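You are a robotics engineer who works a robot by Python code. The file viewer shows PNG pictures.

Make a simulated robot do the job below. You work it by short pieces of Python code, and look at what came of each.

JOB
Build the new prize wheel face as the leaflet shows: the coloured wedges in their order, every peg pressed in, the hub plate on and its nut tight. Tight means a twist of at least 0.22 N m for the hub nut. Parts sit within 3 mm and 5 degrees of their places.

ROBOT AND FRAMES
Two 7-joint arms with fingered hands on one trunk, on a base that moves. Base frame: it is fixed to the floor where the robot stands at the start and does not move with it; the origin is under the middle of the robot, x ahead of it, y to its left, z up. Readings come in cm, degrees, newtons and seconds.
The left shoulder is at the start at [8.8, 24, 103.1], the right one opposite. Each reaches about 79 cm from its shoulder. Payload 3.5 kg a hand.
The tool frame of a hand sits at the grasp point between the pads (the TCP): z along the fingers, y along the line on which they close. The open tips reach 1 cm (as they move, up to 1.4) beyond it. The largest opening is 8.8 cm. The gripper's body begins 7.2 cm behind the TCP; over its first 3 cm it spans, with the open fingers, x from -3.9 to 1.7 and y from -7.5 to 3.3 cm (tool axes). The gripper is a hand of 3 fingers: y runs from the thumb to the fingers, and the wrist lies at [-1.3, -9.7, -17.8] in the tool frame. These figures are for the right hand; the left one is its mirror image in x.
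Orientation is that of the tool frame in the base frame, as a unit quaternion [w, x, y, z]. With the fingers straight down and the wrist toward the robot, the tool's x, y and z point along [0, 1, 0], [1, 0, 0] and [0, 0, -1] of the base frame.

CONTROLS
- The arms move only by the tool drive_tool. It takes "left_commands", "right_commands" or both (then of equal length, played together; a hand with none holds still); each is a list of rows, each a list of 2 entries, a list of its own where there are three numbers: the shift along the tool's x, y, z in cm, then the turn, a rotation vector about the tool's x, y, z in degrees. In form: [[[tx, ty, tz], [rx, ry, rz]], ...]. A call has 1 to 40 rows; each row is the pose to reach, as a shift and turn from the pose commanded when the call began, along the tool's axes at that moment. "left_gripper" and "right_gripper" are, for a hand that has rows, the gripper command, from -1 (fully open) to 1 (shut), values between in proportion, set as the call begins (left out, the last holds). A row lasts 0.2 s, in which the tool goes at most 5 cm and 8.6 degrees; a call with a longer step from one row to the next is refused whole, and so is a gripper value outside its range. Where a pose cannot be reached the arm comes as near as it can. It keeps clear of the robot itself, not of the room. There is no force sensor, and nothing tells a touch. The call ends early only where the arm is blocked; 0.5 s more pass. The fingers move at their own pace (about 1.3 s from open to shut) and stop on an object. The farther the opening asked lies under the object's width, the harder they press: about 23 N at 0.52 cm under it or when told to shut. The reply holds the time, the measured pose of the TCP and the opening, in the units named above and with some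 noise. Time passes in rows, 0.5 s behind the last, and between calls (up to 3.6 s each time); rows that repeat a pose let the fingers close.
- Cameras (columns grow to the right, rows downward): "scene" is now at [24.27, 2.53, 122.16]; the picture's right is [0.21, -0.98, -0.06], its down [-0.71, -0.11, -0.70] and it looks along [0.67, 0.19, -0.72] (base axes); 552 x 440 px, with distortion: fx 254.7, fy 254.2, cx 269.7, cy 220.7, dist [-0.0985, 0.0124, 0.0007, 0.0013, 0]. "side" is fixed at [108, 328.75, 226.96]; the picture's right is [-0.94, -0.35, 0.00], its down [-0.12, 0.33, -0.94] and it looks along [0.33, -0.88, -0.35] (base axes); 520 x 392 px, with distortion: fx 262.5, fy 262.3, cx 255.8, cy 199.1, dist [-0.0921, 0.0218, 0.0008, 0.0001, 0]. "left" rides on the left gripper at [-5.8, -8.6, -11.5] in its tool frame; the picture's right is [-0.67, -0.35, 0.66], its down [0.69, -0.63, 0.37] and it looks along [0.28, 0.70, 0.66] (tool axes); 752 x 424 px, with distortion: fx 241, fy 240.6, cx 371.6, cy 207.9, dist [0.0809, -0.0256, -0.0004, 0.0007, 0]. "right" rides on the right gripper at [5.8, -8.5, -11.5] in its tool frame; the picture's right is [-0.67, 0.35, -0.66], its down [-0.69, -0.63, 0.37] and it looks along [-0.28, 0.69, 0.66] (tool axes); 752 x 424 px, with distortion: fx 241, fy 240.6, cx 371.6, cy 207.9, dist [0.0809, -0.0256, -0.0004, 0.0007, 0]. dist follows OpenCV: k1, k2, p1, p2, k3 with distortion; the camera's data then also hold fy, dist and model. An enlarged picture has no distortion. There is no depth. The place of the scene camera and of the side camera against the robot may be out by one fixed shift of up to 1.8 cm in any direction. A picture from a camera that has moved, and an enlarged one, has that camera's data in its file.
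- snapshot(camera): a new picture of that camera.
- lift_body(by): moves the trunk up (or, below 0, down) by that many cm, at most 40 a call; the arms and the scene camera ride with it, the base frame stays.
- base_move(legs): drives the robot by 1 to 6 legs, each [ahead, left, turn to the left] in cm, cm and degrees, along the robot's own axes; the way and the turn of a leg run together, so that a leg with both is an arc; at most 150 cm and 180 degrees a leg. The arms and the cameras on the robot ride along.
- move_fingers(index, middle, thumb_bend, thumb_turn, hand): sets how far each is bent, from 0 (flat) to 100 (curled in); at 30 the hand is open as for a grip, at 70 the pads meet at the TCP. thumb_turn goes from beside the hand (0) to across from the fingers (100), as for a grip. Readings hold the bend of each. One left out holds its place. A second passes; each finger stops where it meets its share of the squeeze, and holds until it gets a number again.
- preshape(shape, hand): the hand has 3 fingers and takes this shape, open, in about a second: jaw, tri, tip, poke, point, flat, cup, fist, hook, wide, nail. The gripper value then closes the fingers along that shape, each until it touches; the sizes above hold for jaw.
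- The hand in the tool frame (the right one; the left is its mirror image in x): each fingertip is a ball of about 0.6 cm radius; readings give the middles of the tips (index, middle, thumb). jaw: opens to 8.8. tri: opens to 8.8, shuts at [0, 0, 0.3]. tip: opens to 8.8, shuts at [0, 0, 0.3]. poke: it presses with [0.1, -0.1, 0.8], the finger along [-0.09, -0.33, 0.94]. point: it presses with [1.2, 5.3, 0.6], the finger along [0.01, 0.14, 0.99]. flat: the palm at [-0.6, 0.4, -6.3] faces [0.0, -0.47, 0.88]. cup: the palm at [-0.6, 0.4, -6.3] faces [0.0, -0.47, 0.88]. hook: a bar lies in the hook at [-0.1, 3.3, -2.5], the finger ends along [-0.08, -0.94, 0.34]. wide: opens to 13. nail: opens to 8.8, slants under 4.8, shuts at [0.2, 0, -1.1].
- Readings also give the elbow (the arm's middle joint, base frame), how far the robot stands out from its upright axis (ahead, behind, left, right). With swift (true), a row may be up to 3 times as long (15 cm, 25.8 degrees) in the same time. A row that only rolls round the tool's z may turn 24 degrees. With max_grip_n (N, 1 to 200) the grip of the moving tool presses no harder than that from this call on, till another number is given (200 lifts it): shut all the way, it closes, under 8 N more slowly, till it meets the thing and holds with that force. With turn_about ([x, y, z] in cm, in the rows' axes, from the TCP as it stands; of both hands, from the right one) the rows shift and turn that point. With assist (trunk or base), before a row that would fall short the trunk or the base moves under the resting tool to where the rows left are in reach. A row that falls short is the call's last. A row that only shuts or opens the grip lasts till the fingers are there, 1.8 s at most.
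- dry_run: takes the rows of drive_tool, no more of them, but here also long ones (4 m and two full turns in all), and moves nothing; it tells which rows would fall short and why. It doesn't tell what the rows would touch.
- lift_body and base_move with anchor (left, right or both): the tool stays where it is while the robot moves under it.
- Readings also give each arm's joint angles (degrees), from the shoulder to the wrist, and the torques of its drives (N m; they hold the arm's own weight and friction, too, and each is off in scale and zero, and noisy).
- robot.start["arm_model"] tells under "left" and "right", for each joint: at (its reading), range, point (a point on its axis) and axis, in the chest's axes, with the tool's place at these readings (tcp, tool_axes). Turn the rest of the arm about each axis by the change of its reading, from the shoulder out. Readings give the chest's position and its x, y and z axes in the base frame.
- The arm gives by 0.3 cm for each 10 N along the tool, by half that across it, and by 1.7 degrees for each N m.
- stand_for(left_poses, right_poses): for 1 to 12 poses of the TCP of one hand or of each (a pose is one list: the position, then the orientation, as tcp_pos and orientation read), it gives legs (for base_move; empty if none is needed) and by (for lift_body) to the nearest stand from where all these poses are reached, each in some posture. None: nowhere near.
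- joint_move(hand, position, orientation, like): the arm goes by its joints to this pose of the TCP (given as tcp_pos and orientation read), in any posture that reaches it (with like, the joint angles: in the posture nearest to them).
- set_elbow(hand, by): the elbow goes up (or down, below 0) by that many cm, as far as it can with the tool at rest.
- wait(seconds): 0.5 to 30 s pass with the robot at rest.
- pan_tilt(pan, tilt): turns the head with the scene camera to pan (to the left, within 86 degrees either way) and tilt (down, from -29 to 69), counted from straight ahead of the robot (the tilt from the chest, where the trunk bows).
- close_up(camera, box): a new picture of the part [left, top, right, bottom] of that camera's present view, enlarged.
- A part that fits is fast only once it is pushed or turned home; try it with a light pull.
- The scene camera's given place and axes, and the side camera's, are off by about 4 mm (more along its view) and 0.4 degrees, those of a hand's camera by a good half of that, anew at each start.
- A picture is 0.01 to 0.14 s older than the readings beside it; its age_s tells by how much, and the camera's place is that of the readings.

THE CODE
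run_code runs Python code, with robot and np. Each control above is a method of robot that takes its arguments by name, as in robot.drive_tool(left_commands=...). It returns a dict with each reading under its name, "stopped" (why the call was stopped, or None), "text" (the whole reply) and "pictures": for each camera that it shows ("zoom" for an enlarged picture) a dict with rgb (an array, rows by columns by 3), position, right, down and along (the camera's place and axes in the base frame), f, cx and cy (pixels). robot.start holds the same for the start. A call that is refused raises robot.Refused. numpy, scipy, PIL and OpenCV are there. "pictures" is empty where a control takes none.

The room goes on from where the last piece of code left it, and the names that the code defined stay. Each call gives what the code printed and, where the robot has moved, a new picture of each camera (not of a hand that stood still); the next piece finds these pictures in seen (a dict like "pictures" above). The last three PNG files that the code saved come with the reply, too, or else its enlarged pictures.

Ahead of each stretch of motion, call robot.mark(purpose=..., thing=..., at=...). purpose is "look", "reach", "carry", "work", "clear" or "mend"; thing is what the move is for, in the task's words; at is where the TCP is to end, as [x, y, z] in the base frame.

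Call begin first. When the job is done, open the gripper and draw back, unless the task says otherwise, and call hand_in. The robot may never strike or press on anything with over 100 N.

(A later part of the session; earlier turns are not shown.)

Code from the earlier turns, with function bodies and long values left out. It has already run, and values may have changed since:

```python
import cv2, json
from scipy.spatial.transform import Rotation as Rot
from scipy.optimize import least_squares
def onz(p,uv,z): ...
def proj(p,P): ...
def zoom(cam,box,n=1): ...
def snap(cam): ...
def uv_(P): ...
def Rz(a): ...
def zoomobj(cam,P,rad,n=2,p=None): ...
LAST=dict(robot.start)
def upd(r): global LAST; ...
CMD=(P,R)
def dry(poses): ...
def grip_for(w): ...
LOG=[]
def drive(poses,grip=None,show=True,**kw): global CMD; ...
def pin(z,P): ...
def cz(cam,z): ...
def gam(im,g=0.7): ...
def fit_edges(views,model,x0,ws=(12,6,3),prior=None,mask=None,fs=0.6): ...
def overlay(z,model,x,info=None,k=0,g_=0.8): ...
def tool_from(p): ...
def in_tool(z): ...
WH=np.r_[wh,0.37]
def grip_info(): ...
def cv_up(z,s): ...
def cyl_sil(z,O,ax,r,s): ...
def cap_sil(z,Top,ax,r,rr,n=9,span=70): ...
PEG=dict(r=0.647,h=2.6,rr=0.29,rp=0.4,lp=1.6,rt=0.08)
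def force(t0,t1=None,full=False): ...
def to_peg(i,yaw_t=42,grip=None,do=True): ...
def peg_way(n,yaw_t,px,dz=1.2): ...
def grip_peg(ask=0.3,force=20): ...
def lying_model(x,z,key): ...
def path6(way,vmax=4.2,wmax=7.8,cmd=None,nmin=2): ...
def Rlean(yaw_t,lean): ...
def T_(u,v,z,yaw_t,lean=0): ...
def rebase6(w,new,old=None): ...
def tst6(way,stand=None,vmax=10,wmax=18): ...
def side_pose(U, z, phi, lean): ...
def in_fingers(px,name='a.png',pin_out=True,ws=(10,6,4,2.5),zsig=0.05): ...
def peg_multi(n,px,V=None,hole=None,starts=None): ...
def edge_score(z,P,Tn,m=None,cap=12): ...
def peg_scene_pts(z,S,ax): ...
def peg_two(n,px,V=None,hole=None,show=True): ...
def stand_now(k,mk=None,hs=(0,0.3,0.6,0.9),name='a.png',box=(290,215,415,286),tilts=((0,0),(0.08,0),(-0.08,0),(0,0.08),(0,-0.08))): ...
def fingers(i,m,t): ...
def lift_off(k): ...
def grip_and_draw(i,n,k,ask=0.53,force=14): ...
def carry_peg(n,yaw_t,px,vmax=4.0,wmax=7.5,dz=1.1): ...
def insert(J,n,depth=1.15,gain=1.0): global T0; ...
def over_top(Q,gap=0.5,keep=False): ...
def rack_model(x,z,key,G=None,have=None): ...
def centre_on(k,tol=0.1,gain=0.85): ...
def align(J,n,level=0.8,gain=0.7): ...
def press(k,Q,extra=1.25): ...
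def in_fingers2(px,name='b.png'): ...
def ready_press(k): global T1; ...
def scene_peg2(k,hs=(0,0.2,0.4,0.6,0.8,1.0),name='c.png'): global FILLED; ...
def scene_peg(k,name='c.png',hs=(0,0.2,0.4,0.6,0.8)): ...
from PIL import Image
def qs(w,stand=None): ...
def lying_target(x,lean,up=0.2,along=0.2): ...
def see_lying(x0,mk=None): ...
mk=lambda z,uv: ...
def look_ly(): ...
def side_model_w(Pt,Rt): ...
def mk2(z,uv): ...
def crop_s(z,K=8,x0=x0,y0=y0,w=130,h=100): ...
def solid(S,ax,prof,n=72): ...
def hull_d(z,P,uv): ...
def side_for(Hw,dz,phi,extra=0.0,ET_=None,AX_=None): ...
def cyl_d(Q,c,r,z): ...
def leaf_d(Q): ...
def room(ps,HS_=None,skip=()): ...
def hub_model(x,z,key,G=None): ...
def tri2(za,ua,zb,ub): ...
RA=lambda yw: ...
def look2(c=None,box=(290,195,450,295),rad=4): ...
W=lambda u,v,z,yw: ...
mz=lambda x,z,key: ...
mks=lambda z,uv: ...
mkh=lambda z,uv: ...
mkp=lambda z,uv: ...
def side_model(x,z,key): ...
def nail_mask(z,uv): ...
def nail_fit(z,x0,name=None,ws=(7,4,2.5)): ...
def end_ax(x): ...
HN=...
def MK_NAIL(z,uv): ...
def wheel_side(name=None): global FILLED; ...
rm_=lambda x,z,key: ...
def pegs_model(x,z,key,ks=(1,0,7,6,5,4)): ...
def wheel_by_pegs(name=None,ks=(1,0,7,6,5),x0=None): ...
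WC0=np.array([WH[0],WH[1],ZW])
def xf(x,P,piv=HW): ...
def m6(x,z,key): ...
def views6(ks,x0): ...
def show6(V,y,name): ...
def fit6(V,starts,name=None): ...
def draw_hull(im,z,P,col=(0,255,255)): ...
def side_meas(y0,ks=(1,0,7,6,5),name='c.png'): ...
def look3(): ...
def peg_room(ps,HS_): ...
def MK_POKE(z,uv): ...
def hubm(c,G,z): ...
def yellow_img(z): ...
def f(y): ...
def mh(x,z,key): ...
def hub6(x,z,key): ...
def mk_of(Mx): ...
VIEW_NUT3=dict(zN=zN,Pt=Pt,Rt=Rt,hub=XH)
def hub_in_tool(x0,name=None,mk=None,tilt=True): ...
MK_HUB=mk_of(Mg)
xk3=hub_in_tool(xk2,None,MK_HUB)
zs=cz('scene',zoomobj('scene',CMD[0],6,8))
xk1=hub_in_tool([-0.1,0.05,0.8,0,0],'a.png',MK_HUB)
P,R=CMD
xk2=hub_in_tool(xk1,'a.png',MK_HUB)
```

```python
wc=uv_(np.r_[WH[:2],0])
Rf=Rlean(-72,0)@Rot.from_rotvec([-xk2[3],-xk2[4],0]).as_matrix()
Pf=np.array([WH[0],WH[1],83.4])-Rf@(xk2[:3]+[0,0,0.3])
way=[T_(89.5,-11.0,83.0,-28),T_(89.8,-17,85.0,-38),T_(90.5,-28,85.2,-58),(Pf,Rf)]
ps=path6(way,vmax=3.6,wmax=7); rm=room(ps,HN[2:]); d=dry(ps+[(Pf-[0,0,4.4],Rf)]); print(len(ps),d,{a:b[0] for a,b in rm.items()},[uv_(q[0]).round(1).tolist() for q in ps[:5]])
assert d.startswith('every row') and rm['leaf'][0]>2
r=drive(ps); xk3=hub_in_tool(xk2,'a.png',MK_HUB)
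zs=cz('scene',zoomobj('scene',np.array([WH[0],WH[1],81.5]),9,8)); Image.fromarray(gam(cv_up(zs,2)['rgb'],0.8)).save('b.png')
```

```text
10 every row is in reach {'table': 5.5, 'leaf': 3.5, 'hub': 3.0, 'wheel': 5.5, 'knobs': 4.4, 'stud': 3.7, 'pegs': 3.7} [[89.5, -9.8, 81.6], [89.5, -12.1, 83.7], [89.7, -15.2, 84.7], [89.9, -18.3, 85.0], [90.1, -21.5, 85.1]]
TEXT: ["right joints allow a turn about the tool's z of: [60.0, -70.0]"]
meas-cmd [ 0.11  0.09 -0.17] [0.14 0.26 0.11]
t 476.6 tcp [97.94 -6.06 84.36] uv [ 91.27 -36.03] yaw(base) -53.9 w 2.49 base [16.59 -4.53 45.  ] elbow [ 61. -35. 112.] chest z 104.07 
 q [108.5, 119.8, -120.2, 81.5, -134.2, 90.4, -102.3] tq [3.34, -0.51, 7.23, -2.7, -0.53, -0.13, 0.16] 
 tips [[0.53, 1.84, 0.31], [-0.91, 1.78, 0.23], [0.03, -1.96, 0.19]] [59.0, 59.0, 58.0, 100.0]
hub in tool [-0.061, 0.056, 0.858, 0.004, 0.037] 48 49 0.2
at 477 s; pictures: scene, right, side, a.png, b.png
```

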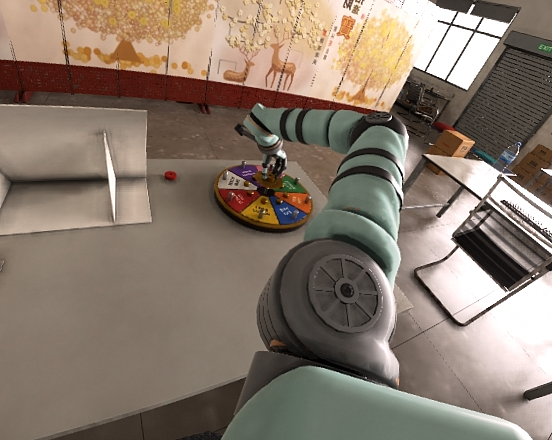

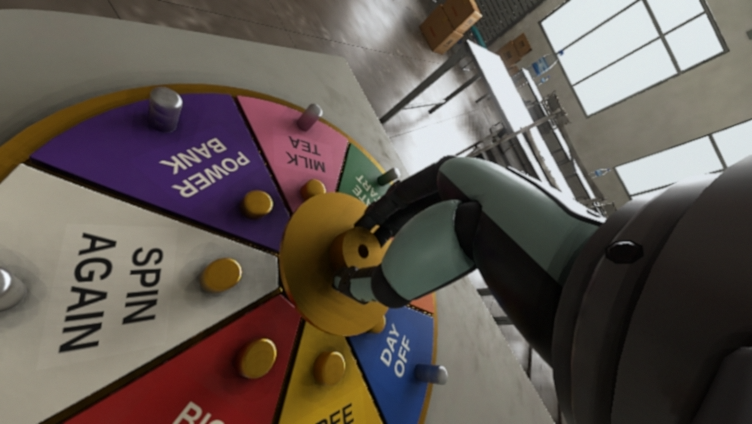

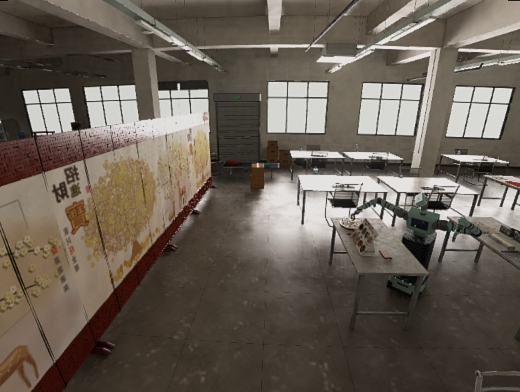

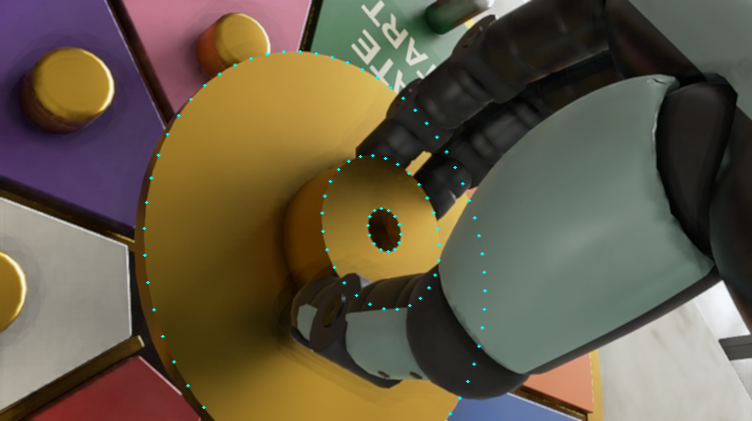

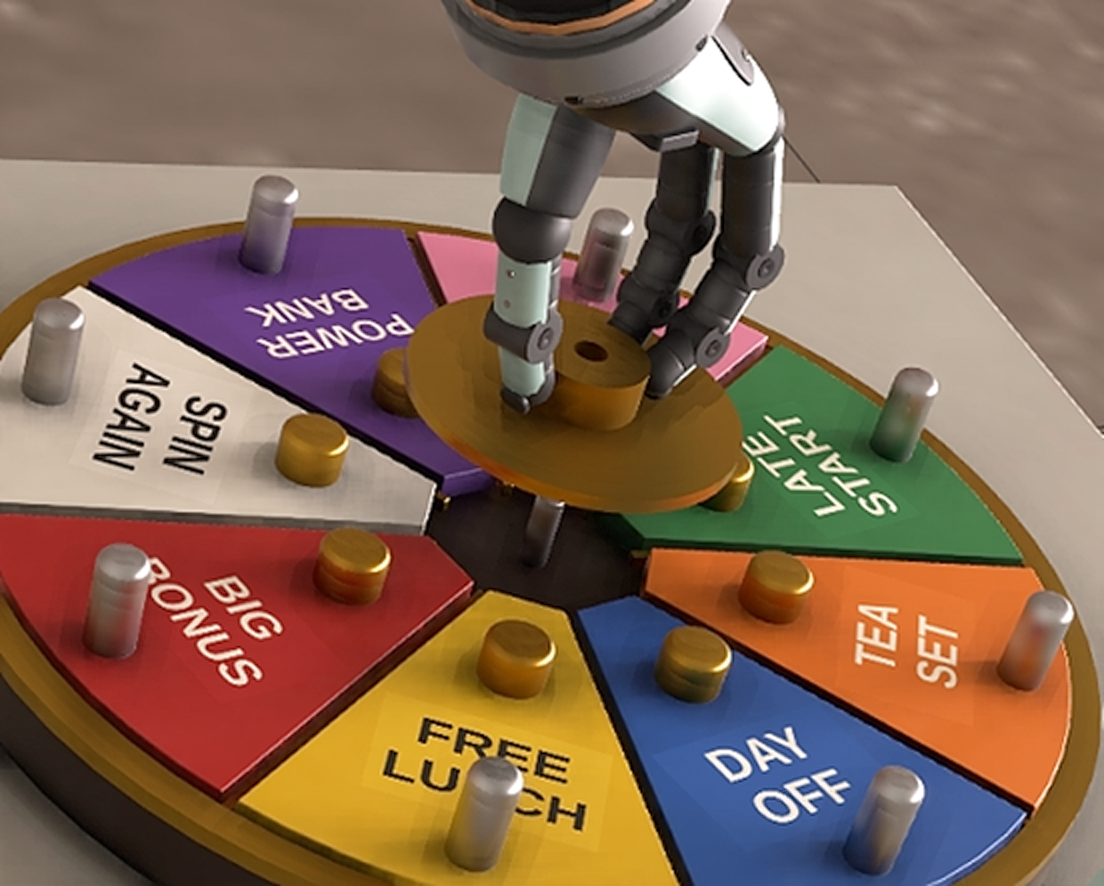

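```python
def moved(z,d,piv):
    R=Rot.from_rotvec(d[3:6],degrees=True).as_matrix(); q=dict(z); q['position']=piv+d[:3]+R@(np.array(z['position'])-piv)
    for k in ('right','down','along'): q[k]=R@np.array(z[k])
    return q
def unmove(P,d,piv):
    """points of the true world as the uncorrected camera must be given them"""
    R=Rot.from_rotvec(d[3:6],degrees=True).as_matrix(); return piv+(np.asarray(P)-piv-d[:3])@R,R
PIV=WC0+[0,0,3]; DN=np.array([0,0,-1.0])
def peg_outline(z,k):
    S=WC0+Rz(WH[2]+45*k)@[13.495,0,0]; A=[cyl_sil(z,S,DN,PEG['r'],-np.linspace(0.3,PEG['h']-0.45,5)),cap_sil(z,S,DN,PEG['r'],0.03,7,60),cap_sil(z,S-DN*PEG['h'],-DN,PEG['r'],PEG['rr'],9,75)]
    return np.vstack([a[0] for a in A]),np.vstack([a[1] for a in A])
def joint_model(obj):
    def m(x,z,key):
        d=x[:6] if z['cam']=='h' else x[6:12]; zz=moved(z,d,PIV); P=[];Tn=[]
        for k in z['ks']:
            if k=='stud': a=cyl_sil(zz,WC0,DN,STUD_R,-np.linspace(*z['span'],8))
            elif k=='obj': a=obj(x,zz)
            else: a=peg_outline(zz,k)
            P.append(a[0]); Tn.append(a[1])
        Q,R=unmove(np.vstack(P),d,PIV); return Q,np.vstack(Tn)@R,None
    return m
STUD_R=0.39
def hand_views(ks,n=4):
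    p=snap('right'); pc=cz('right',p); V=[]
    for k in ks:
        Q=WC0+[0,0,1] if k=='stud' else WC0+Rz(WH[2]+45*k)@[13.495,0,1.3]
        u=np.ravel(proj(pc,Q)); a=np.clip(u[0]-94,0,564); b=np.clip(u[1]-53,0,318); z=cz('right',zoom('right',(a,b,a+188,b+106),n)); z.update(cam='h',ks=[k]); V.append(z)
    return p,V
def hub_world(xk,Pt,Rt,d):
    R=Rot.from_rotvec(d[3:6],degrees=True).as_matrix(); c=PIV+d[:3]+R@(Pt+Rt@xk[:3]-PIV); Rh=R@Rt@Rot.from_rotvec([xk[3],xk[4],0]).as_matrix()@np.diag([1.,-1,-1]); return c,Rh
def hub_joint(xk,ks=(0,7,4,6),span=(-0.6,0.6),x0=None):
    p,V=hand_views(ks); Pt,Rt=tool_from(p)
    zs=cz('scene',zoomobj('scene',WC0+[0,0,1.5],16,8)); zs.update(cam='s',ks=list(range(8))); zc=cz('scene',zoomobj('scene',WC0+[0,0,3],5,12)); zc.update(cam='s',ks=['obj']+(['stud'] if span else []),span=span)
    def obj(x,zz):
        c,Rh=hub_world(xk,Pt,Rt,x[:6]); e=Rh.T@(zz['position']-c); a0=np.arctan2(e[1],e[0]); P=[];Tn=[]
        for r,h,a1,a2,n in ((4.53,-0.3,-62,62,24),(4.53,0,82,100,4),(4.53,0,-140,-85,12),(0.45,1.31,-180,150,12),(1.6,1.31,-30,80,10)):
            a=a0+np.radians(np.linspace(a1,a2,n)); P.append(np.c_[r*np.cos(a),r*np.sin(a),0*a+h]); Tn.append(np.c_[-np.sin(a),np.cos(a),0*a])
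        return c+np.vstack(P)@Rh.T,np.vstack(Tn)@Rh.T
    m=joint_model(obj); mk=lambda z,uv: MK_HUB(z,uv) if z['cam']=='h' else np.ones(len(uv),bool); res=[]
    x0=np.r_[0,0,0,0,0,0,-0.1,-0.38,0.32,0,0,0] if x0 is None else x0
    for d in [(0,0,0),(.15,0,0),(-.15,0,0),(0,.15,0),(0,-.15,0),(0,0,.15),(0,0,-.15)]:
        x,info=fit_edges(V+[zs,zc],m,x0+np.r_[d,np.zeros(9)],ws=(7,4,2.5),mask=mk,prior=lambda x:np.r_[x[:3]/0.5,x[3:6]/0.4,(x[6:9]-x0[6:9])/0.4,x[9:12]/0.3]); res.append((info['inl'],x,info))
    res.sort(key=lambda r:-r[0]); out=[]
    for s,x,info in res[:3]:
        c,Rh=hub_world(xk,Pt,Rt,x[:6]); b=c-0.3*Rh[:,2]; print(s,info['n'],round(info['rms'],2),'underside - stud',(b-WC0).round(3).tolist(),'axis',Rh[:,2].round(3).tolist(),x.round(2).tolist()); out.append(dict(x=x,b=b-WC0,ax=Rh[:,2]))
    x=res[0][1]; Image.fromarray(overlay(cv_up(zc,2),m,x)).save('b.png'); Image.fromarray(overlay(cv_up(zs,2),m,x)).save('c.png')
    ims=[]
    for z in V:
        o=overlay(z,m,x); u=pin(z,m(x,z,None)[0]).mean(0).astype(int); o=np.pad(o,((300,300),(300,300),(0,0))); ims.append(o[u[1]+170:u[1]+430,u[0]+170:u[0]+430])
    Image.fromarray(np.hstack(ims)).save('a.png'); return out[0]
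J=hub_joint(xk3)
```

```text
327 371 0.49 underside - stud [0.165, 0.102, 4.097] axis [-0.003, -0.009, 1.0] [-0.03, 0.04, 0.09, 0.01, 0.16, -0.3, -0.09, -0.39, 0.32, -0.05, -0.12, 0.04]
323 374 0.53 underside - stud [0.14, 0.1, 4.092] axis [-0.004, -0.008, 1.0] [-0.06, 0.04, 0.09, -0.03, 0.11, -0.22, -0.09, -0.39, 0.31, -0.05, -0.13, 0.04]
322 374 0.53 underside - stud [0.141, 0.1, 4.091] axis [-0.004, -0.008, 1.0] [-0.06, 0.04, 0.09, -0.04, 0.11, -0.22, -0.09, -0.39, 0.31, -0.05, -0.13, 0.04]
at 477 s; pictures: b.png, c.png, a.png
```

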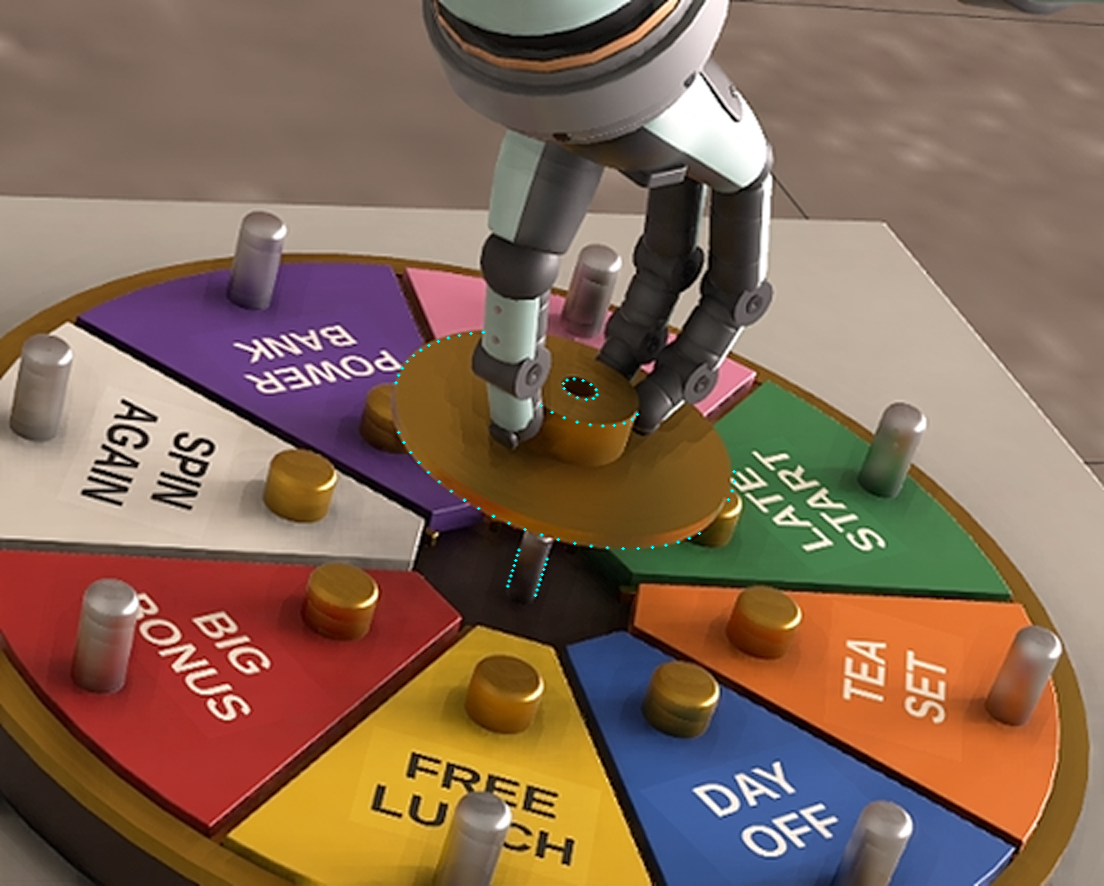

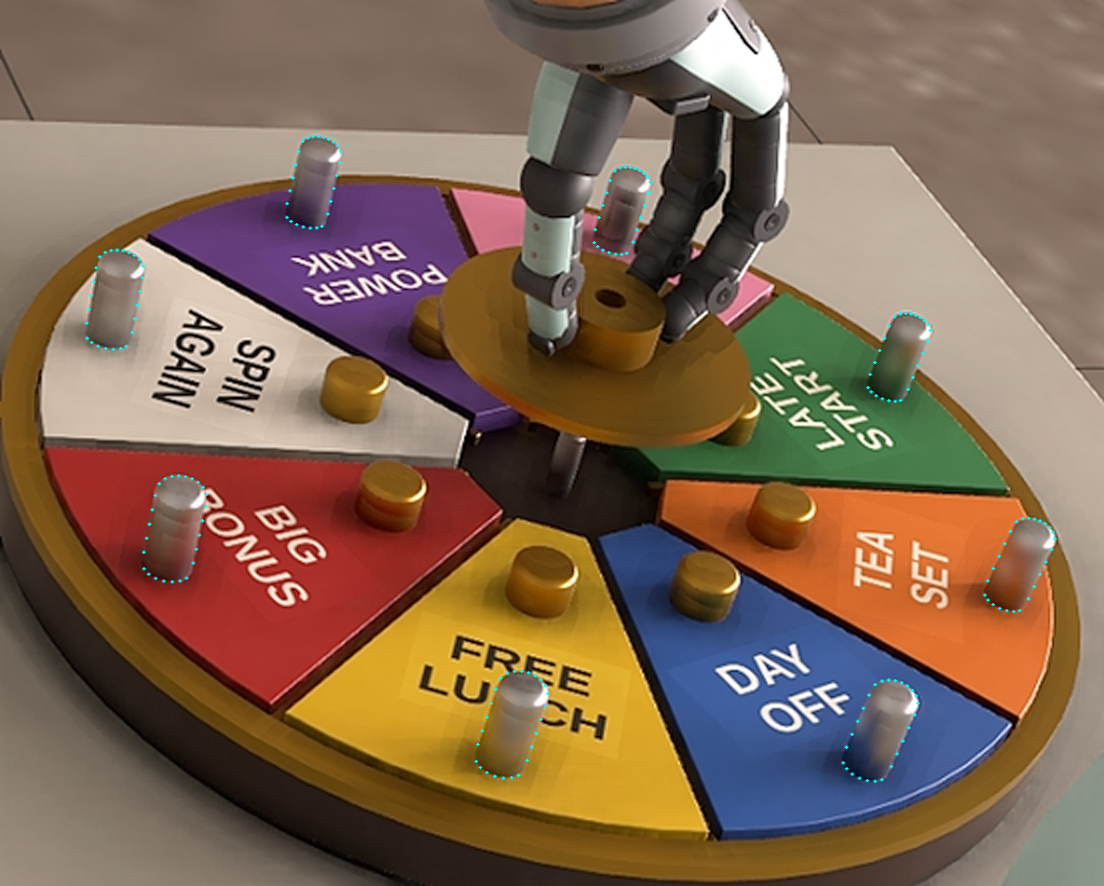

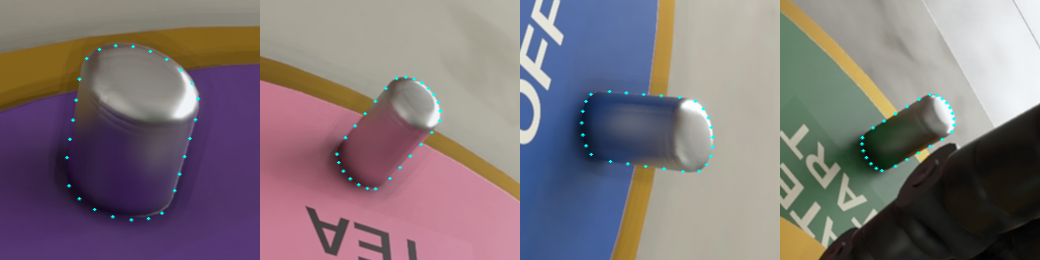

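```python
P,R=CMD; D=np.array([-0.15,-0.095,3.17-J['b'][2]])
r=drive([(P+D*[0.7,0.7,0.4],R),(P+D*[1,1,0.85],R),(P+D,R)],show=False); grip_info()
xk4=hub_in_tool(xk3,None,MK_HUB); J=hub_joint(xk4,span=(-0.7,0.0),x0=np.r_[np.zeros(6),J['x'][6:]])
```

```text
TEXT: ["right joints allow a turn about the tool's z of: [70.0, -70.0]"]
z 83.66 cmd 83.6 w 2.46 [[0.53, 1.84, 0.31], [-0.91, 1.78, 0.23], [-0.14, -2.05, 0.26]] [59.0, 59.0, 59.0, 100.0]
hub in tool [-0.083, 0.059, 0.86, 0.006, 0.038] 48 48 0.2
329 368 0.5 underside - stud [-0.097, -0.093, 3.331] axis [-0.009, -0.012, 1.0] [0.02, 0.04, 0.0, -0.01, 0.2, -0.22, -0.13, -0.38, 0.34, -0.06, -0.08, 0.04]
328 368 0.5 underside - stud [-0.097, -0.093, 3.332] axis [-0.009, -0.012, 1.0] [0.02, 0.04, 0.0, -0.0, 0.2, -0.22, -0.13, -0.38, 0.34, -0.06, -0.08, 0.04]
327 362 0.49 underside - stud [-0.044, -0.1, 3.301] axis [-0.006, -0.009, 1.0] [0.08, 0.03, -0.03, -0.18, 0.34, -0.42, -0.14, -0.38, 0.35, -0.06, -0.08, 0.04]
at 478 s; pictures: scene, right, side, b.png, c.png, a.png
```

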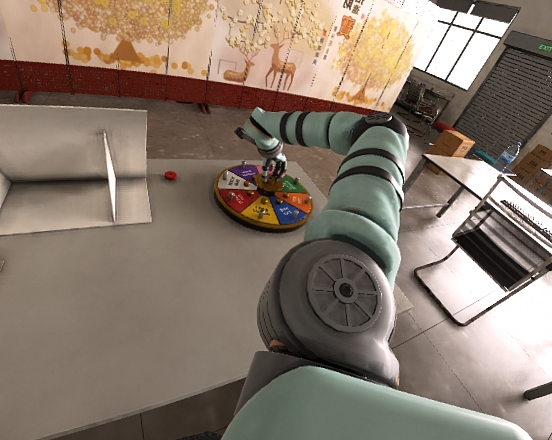

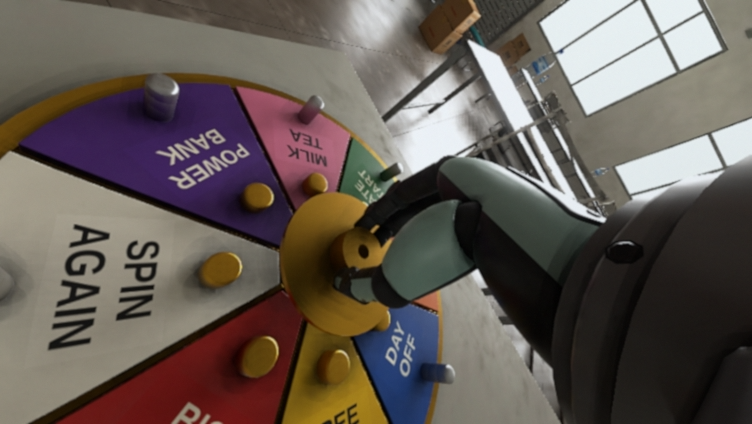

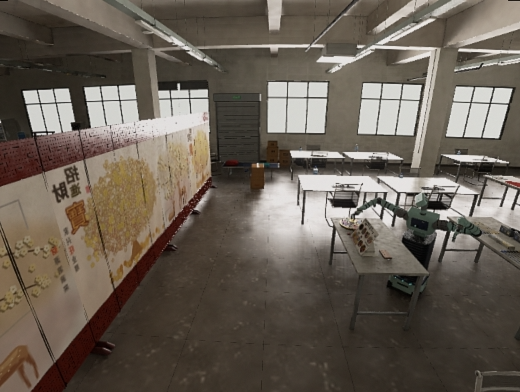

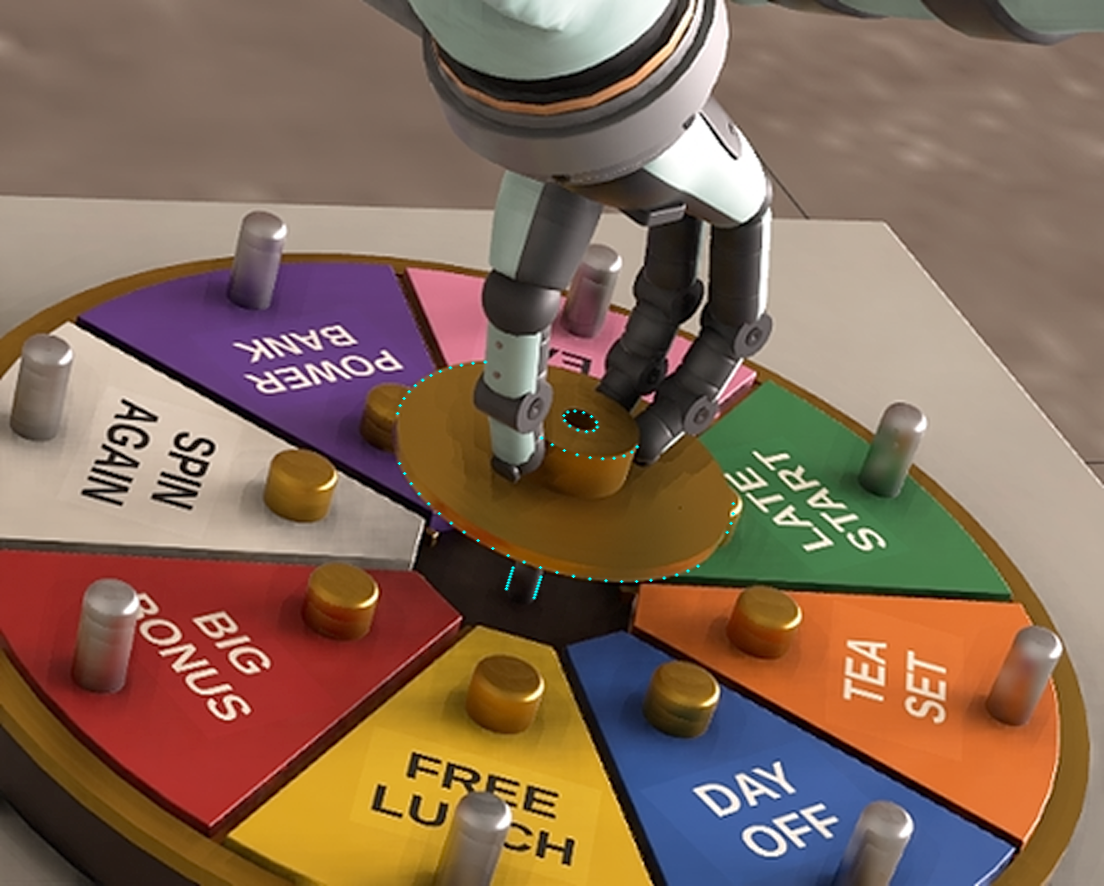

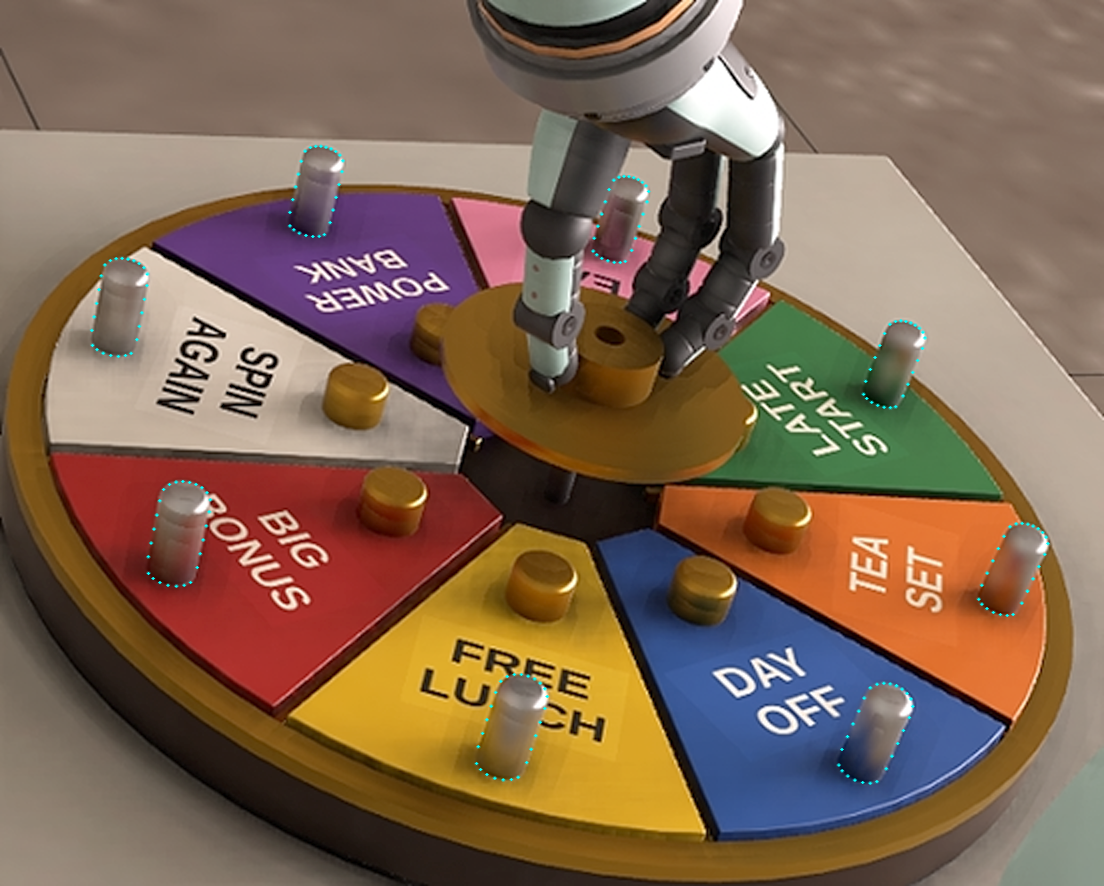

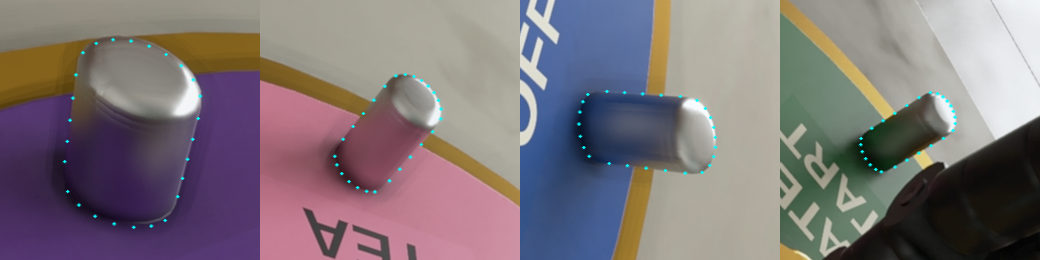

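```python
P,R=CMD; T0=LAST['right_joint torques']; e=np.array([0.08,0.09,0])
robot.mark(purpose='carry',thing='hub plate',at=[float(WH[0]),float(WH[1]),80.3])
r=drive([(P+e-[0,0,0.1],R),(P+e-[0,0,0.3],R),(P+e-[0,0,0.55],R),(P+e-[0,0,0.85],R)],show=False); grip_info(); print('force',force(T0)[0])
xk5=hub_in_tool(xk4,None,MK_HUB); J=hub_joint(xk5,span=None,x0=np.r_[np.zeros(6),J['x'][6:]])
```

```text
TEXT: ["right joints allow a turn about the tool's z of: [60.0, -70.0]"]
z 82.66 cmd 82.75 w 2.43 [[0.53, 1.84, 0.31], [-0.91, 1.78, 0.23], [-0.14, -2.05, 0.26]] [59.0, 59.0, 59.0, 100.0]
force [ 0.95 -0.19 -1.56]
hub in tool [-0.09, 0.061, 0.861, 0.006, 0.03] 48 48 0.24
325 362 0.5 underside - stud [0.029, 0.015, 2.506] axis [-0.002, -0.007, 1.0] [-0.03, 0.05, -0.01, 0.0, 0.18, -0.15, -0.15, -0.39, 0.35, -0.07, -0.08, 0.02]
320 360 0.5 underside - stud [0.03, 0.015, 2.504] axis [-0.002, -0.007, 1.0] [-0.03, 0.05, -0.01, -0.02, 0.18, -0.15, -0.15, -0.39, 0.35, -0.07, -0.08, 0.02]
320 359 0.5 underside - stud [0.028, 0.015, 2.504] axis [-0.002, -0.007, 1.0] [-0.03, 0.05, -0.01, -0.02, 0.18, -0.14, -0.15, -0.39, 0.35, -0.07, -0.08, 0.02]
at 479 s; pictures: scene, right, side, b.png, c.png, a.png
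```

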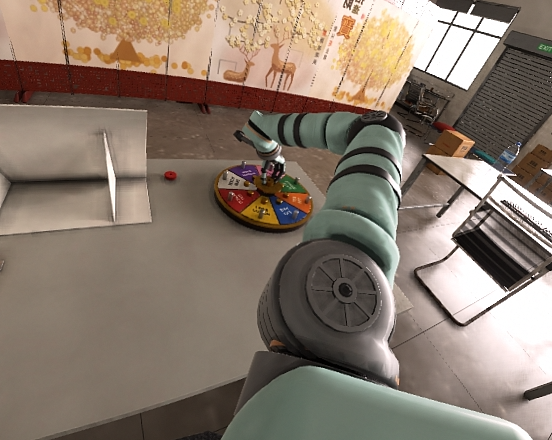

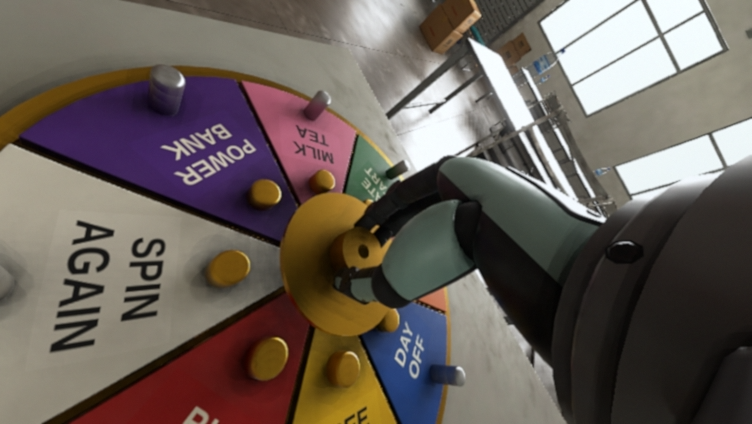

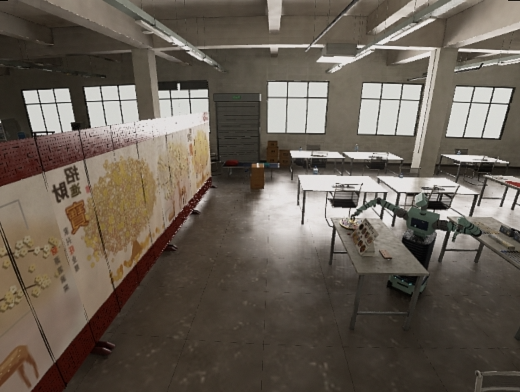

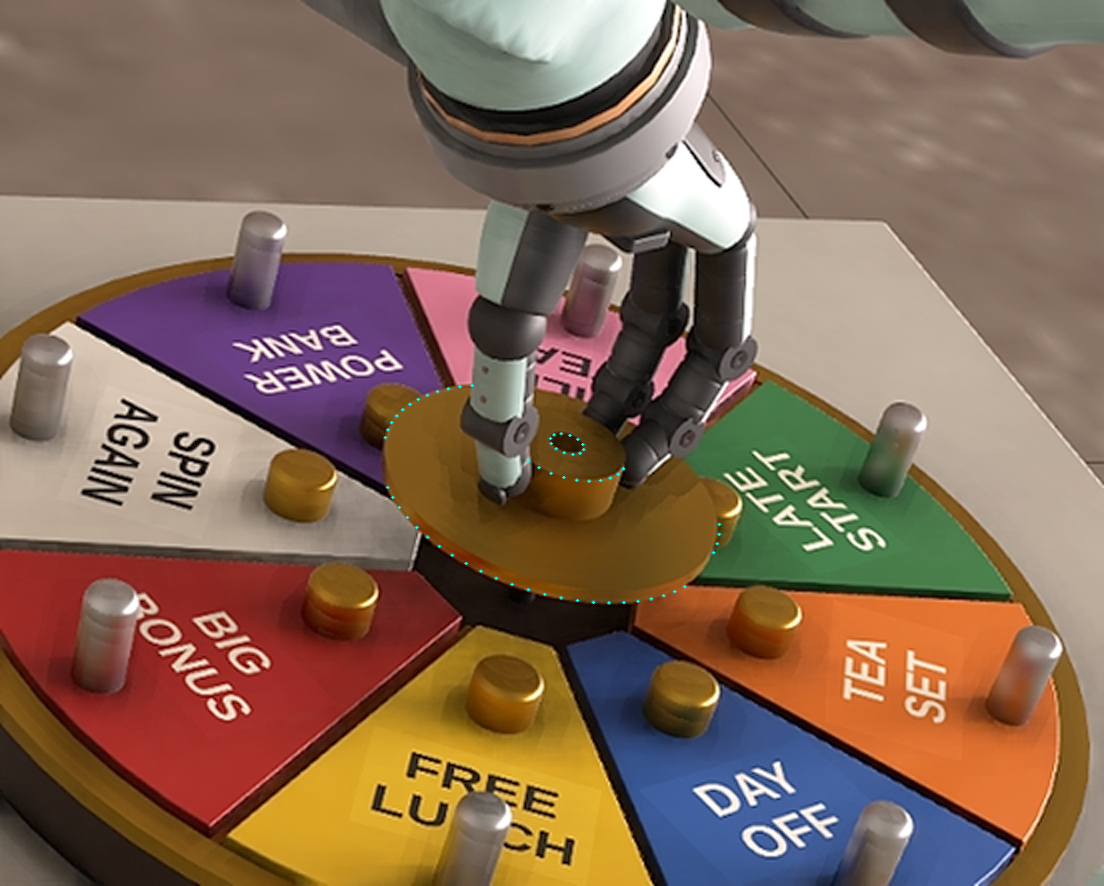

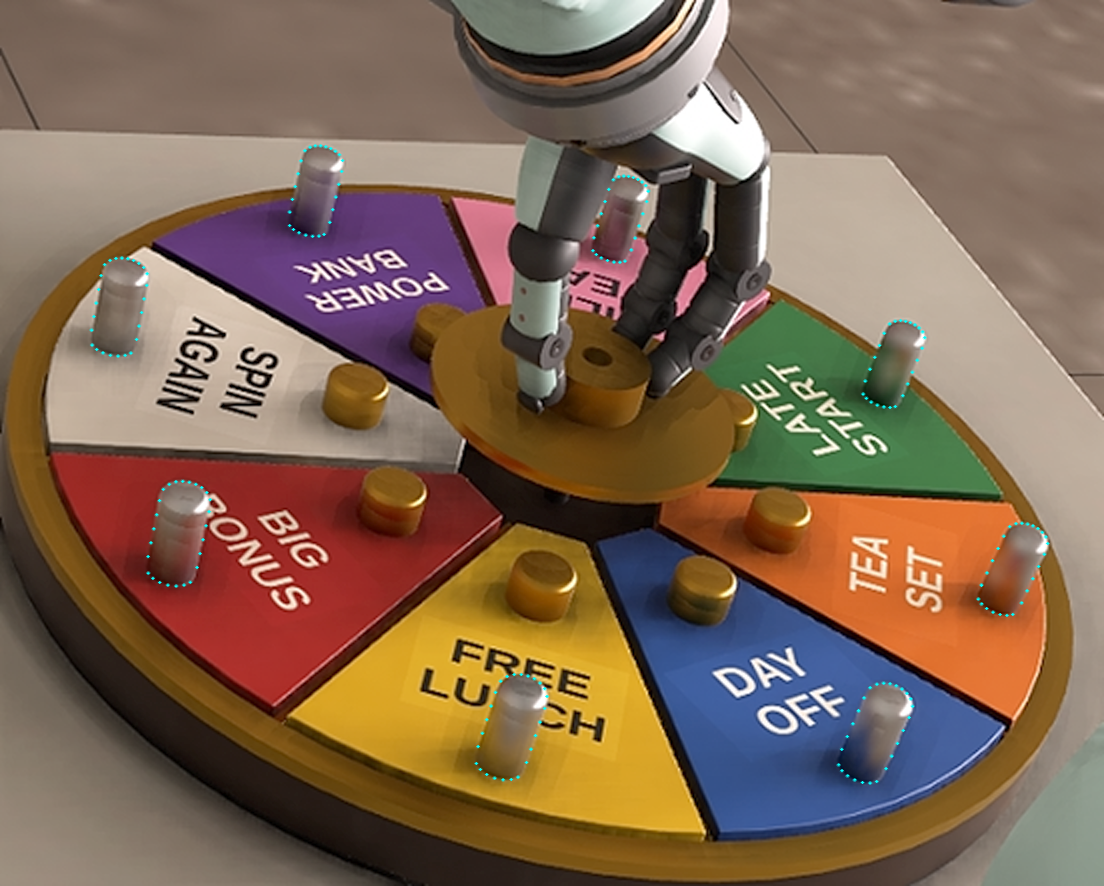

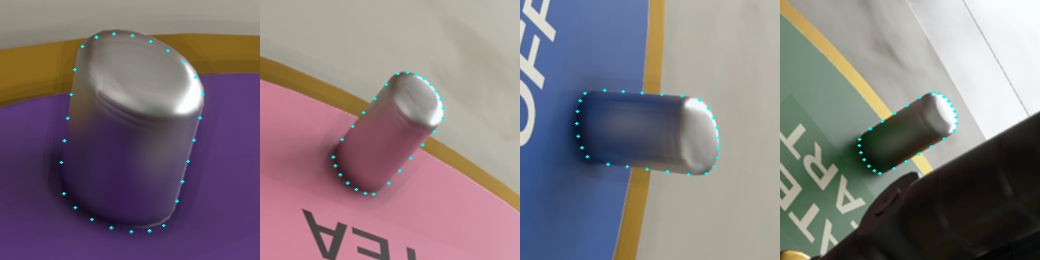

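```python
P,R=CMD; T0=LAST['right_joint torques']; e=np.array([-0.02,-0.01,0])
r=drive([(P+e-[0,0,d],R) for d in (0.4,1.0,1.6,2.1,2.4,2.6)],show=False); grip_info(); print('force',force(T0)[0])
xk6=hub_in_tool(xk5,None,MK_HUB); J=hub_joint(xk6,span=None,x0=np.r_[np.zeros(6),J['x'][6:]])
Image.fromarray(gam(zoom('right',(300,205,425,276),8)['rgb'],0.7)).save('a.png')
```

```text
TEXT: ["right joints allow a turn about the tool's z of: [60.0, -70.0]"]
z 80.28 cmd 80.15 w 2.45 [[0.53, 1.84, 0.31], [-0.91, 1.78, 0.23], [-0.14, -2.05, 0.26]] [59.0, 59.0, 59.0, 100.0]
force [-1.01  2.15  5.27]
hub in tool [-0.075, 0.068, 0.844, 0.003, 0.024] 42 42 0.33
295 342 0.49 underside - stud [-0.018, -0.021, 0.028] axis [-0.0, -0.002, 1.0] [-0.05, -0.05, 0.05, 0.14, 0.1, -0.11, -0.1, -0.38, 0.32, -0.05, -0.11, 0.05]
292 342 0.53 underside - stud [-0.04, -0.032, 0.003] axis [-0.001, 0.001, 1.0] [-0.08, -0.05, 0.03, -0.06, 0.04, -0.03, -0.11, -0.38, 0.32, -0.05, -0.11, 0.05]
291 343 0.53 underside - stud [-0.042, -0.033, 0.003] axis [-0.001, 0.001, 1.0] [-0.08, -0.05, 0.03, -0.05, 0.03, -0.02, -0.11, -0.38, 0.32, -0.05, -0.11, 0.05]
at 481 s; pictures: scene, right, side, b.png, c.png, a.png
```

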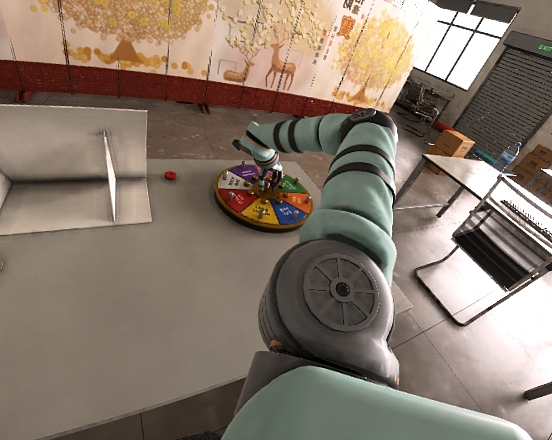

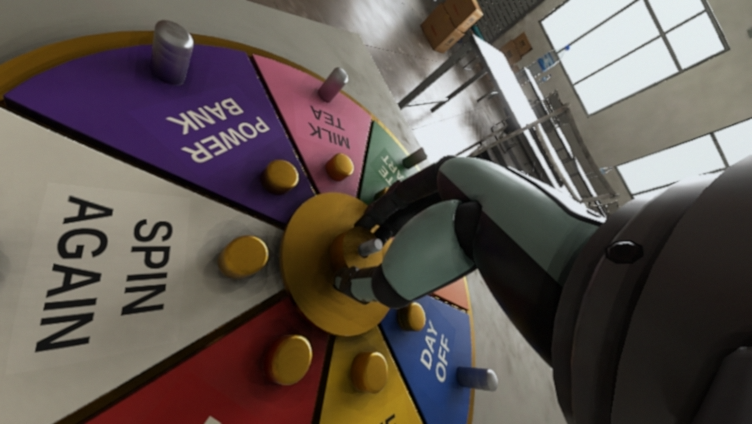

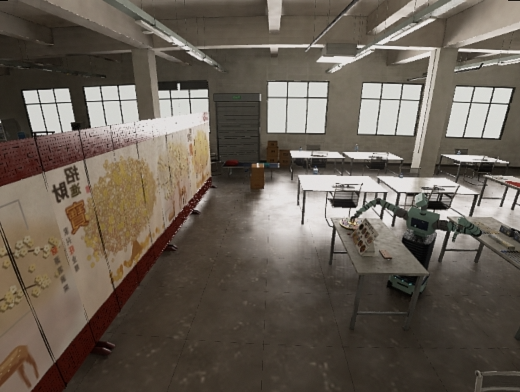

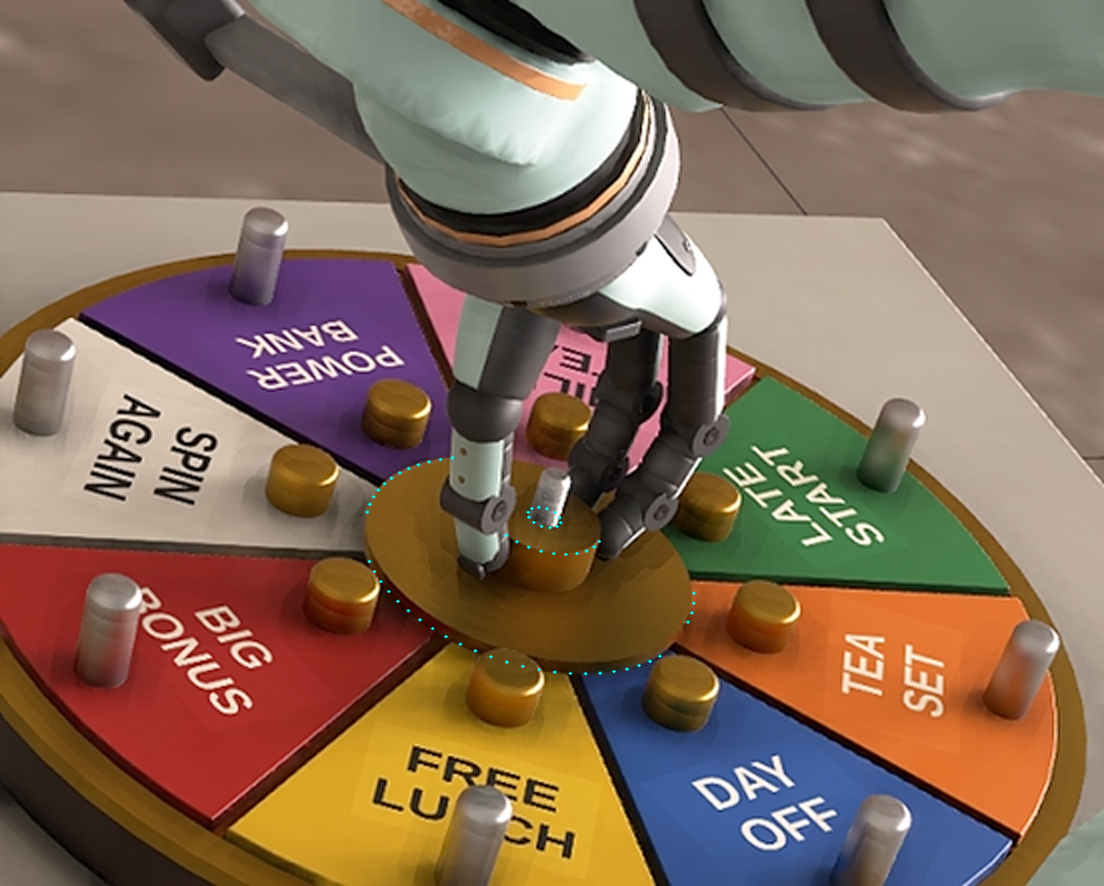

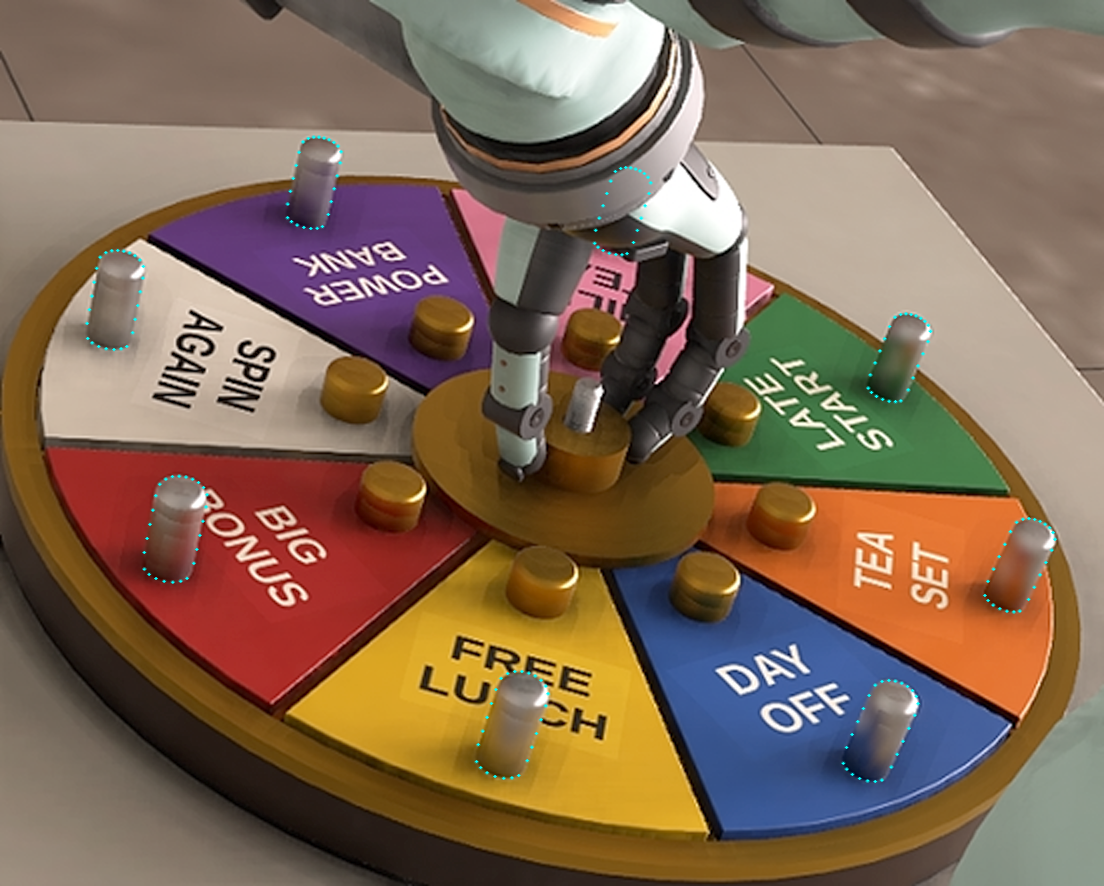

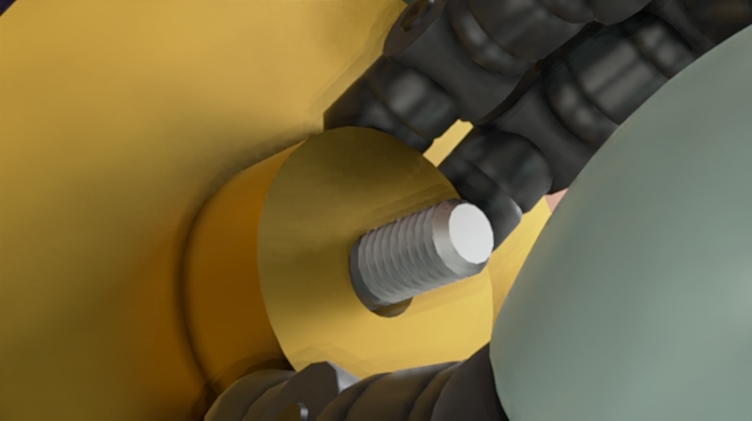

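```python
st=[]
for l in LOG:
    b=l['r']['robot x, y, heading']; s=np.r_[uv_(np.array([b[0],b[1],0]))[:2],b[2]-18].round(0)
    if not st or np.abs(s-st[-1]).max()>1: st.append(s)
print([s.tolist() for s in st])
print('left tcp',uv_(np.array(LAST['left_tcp_pos'])),'elbow',uv_(np.array(LAST['left_elbow'],float)),'stands out',LAST['stands out'])
# the stud
zst=in_tool(zoom('right',(300,205,425,276),12)); Rh=Rot.from_rotvec([xk6[3],xk6[4],0]).as_matrix(); up_=Rh@[0,0,-1.0]; top0=xk6[:3]+1.31*up_
def ms(x,z,key):
    T=top0+up_*x[2]+[x[0],x[1],0]; e1=Rh[:,0]; e2=Rh[:,1]; a=np.linspace(0,2*np.pi,20,endpoint=False)
    A=cyl_sil(z,T,up_,x[3],-np.linspace(0.3,1.0,8))
    return np.vstack([T+x[4]*(np.cos(a)[:,None]*e1+np.sin(a)[:,None]*e2),A[0]]),np.vstack([-np.sin(a)[:,None]*e1+np.cos(a)[:,None]*e2,A[1]]),None
x,info=fit_edges([zst],ms,[0,0,1.35,0.39,0.27],ws=(9,5,3),prior=lambda x:x[:2]/0.02); print('stud dx,dy,height over boss,r,r top',x.round(3).tolist(),info['inl'],info['n'])
Image.fromarray(cv2.resize(overlay(zst,ms,x)[150:360,310:540],None,fx=4,fy=4,interpolation=cv2.INTER_CUBIC)).save('a.png')
# the nut
zN=VIEW_NUT3['zN']; f3=lambda u:(np.array(u,float)+0.5)/3-0.5+[230,80]
topv=f3([(337,84),(461,118),(592,212),(689,338),(733,475),(714,583),(630,640),(503,617),(365,527),(258,382),(209,238),(243,126)])
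botv=f3([(116,337),(157,484),(263,621),(400,708),(529,728)]); bi=[10,9,8,7,6]
def nutv(y,zz,idx):
    a=np.radians(y[2]-30*np.array(idx)); return np.c_[y[0]+y[3]*np.cos(a),y[1]+y[3]*np.sin(a),0*a+zz]
ZT3=VIEW_NUT3['hub'][2]-0.3; c=onz(zN,topv.mean(0),ZT3+1.2); v0=onz(zN,topv[0],ZT3+1.2)-c
s=least_squares(lambda y:np.r_[(pin(zN,nutv(y,ZT3+y[4],range(12)))-topv).ravel(),(pin(zN,nutv(y,ZT3,bi))-botv).ravel()],[c[0],c[1],np.degrees(np.arctan2(v0[1],v0[0])),1.7,1.2]); y=s.x
print('nut',y.round(3).tolist(),uv_(np.r_[y[:2],0]),'rms',np.sqrt(np.mean(s.fun**2)).round(2)); NUT0=y
h=f3([(420,300),(548,415)]); print('hole dia about',np.linalg.norm(onz(zN,h[0],ZT3+y[4])-onz(zN,h[1],ZT3+y[4])))
```

```text
[[19.0, -28.0, 70.0], [16.0, -31.0, 40.0], [15.0, 58.0, 60.0], [16.0, -21.0, 30.0], [17.0, -43.0, 45.0], [17.0, -5.0, 45.0]]
left tcp [ 15.81  50.59 102.86] elbow [-16.12  39.8  105.71] stands out [44.7, 25.3, 60.8, 79.4]
stud dx,dy,height over boss,r,r top [0.014, 0.005, 1.386, 0.417, 0.247] 20 27
nut [101.392, 23.146, 58.885, 1.845, 1.019] [103.58  -9.32   0.  ] rms 0.51
hole dia about 0.9751592838880082
at 481 s; pictures: a.png
```

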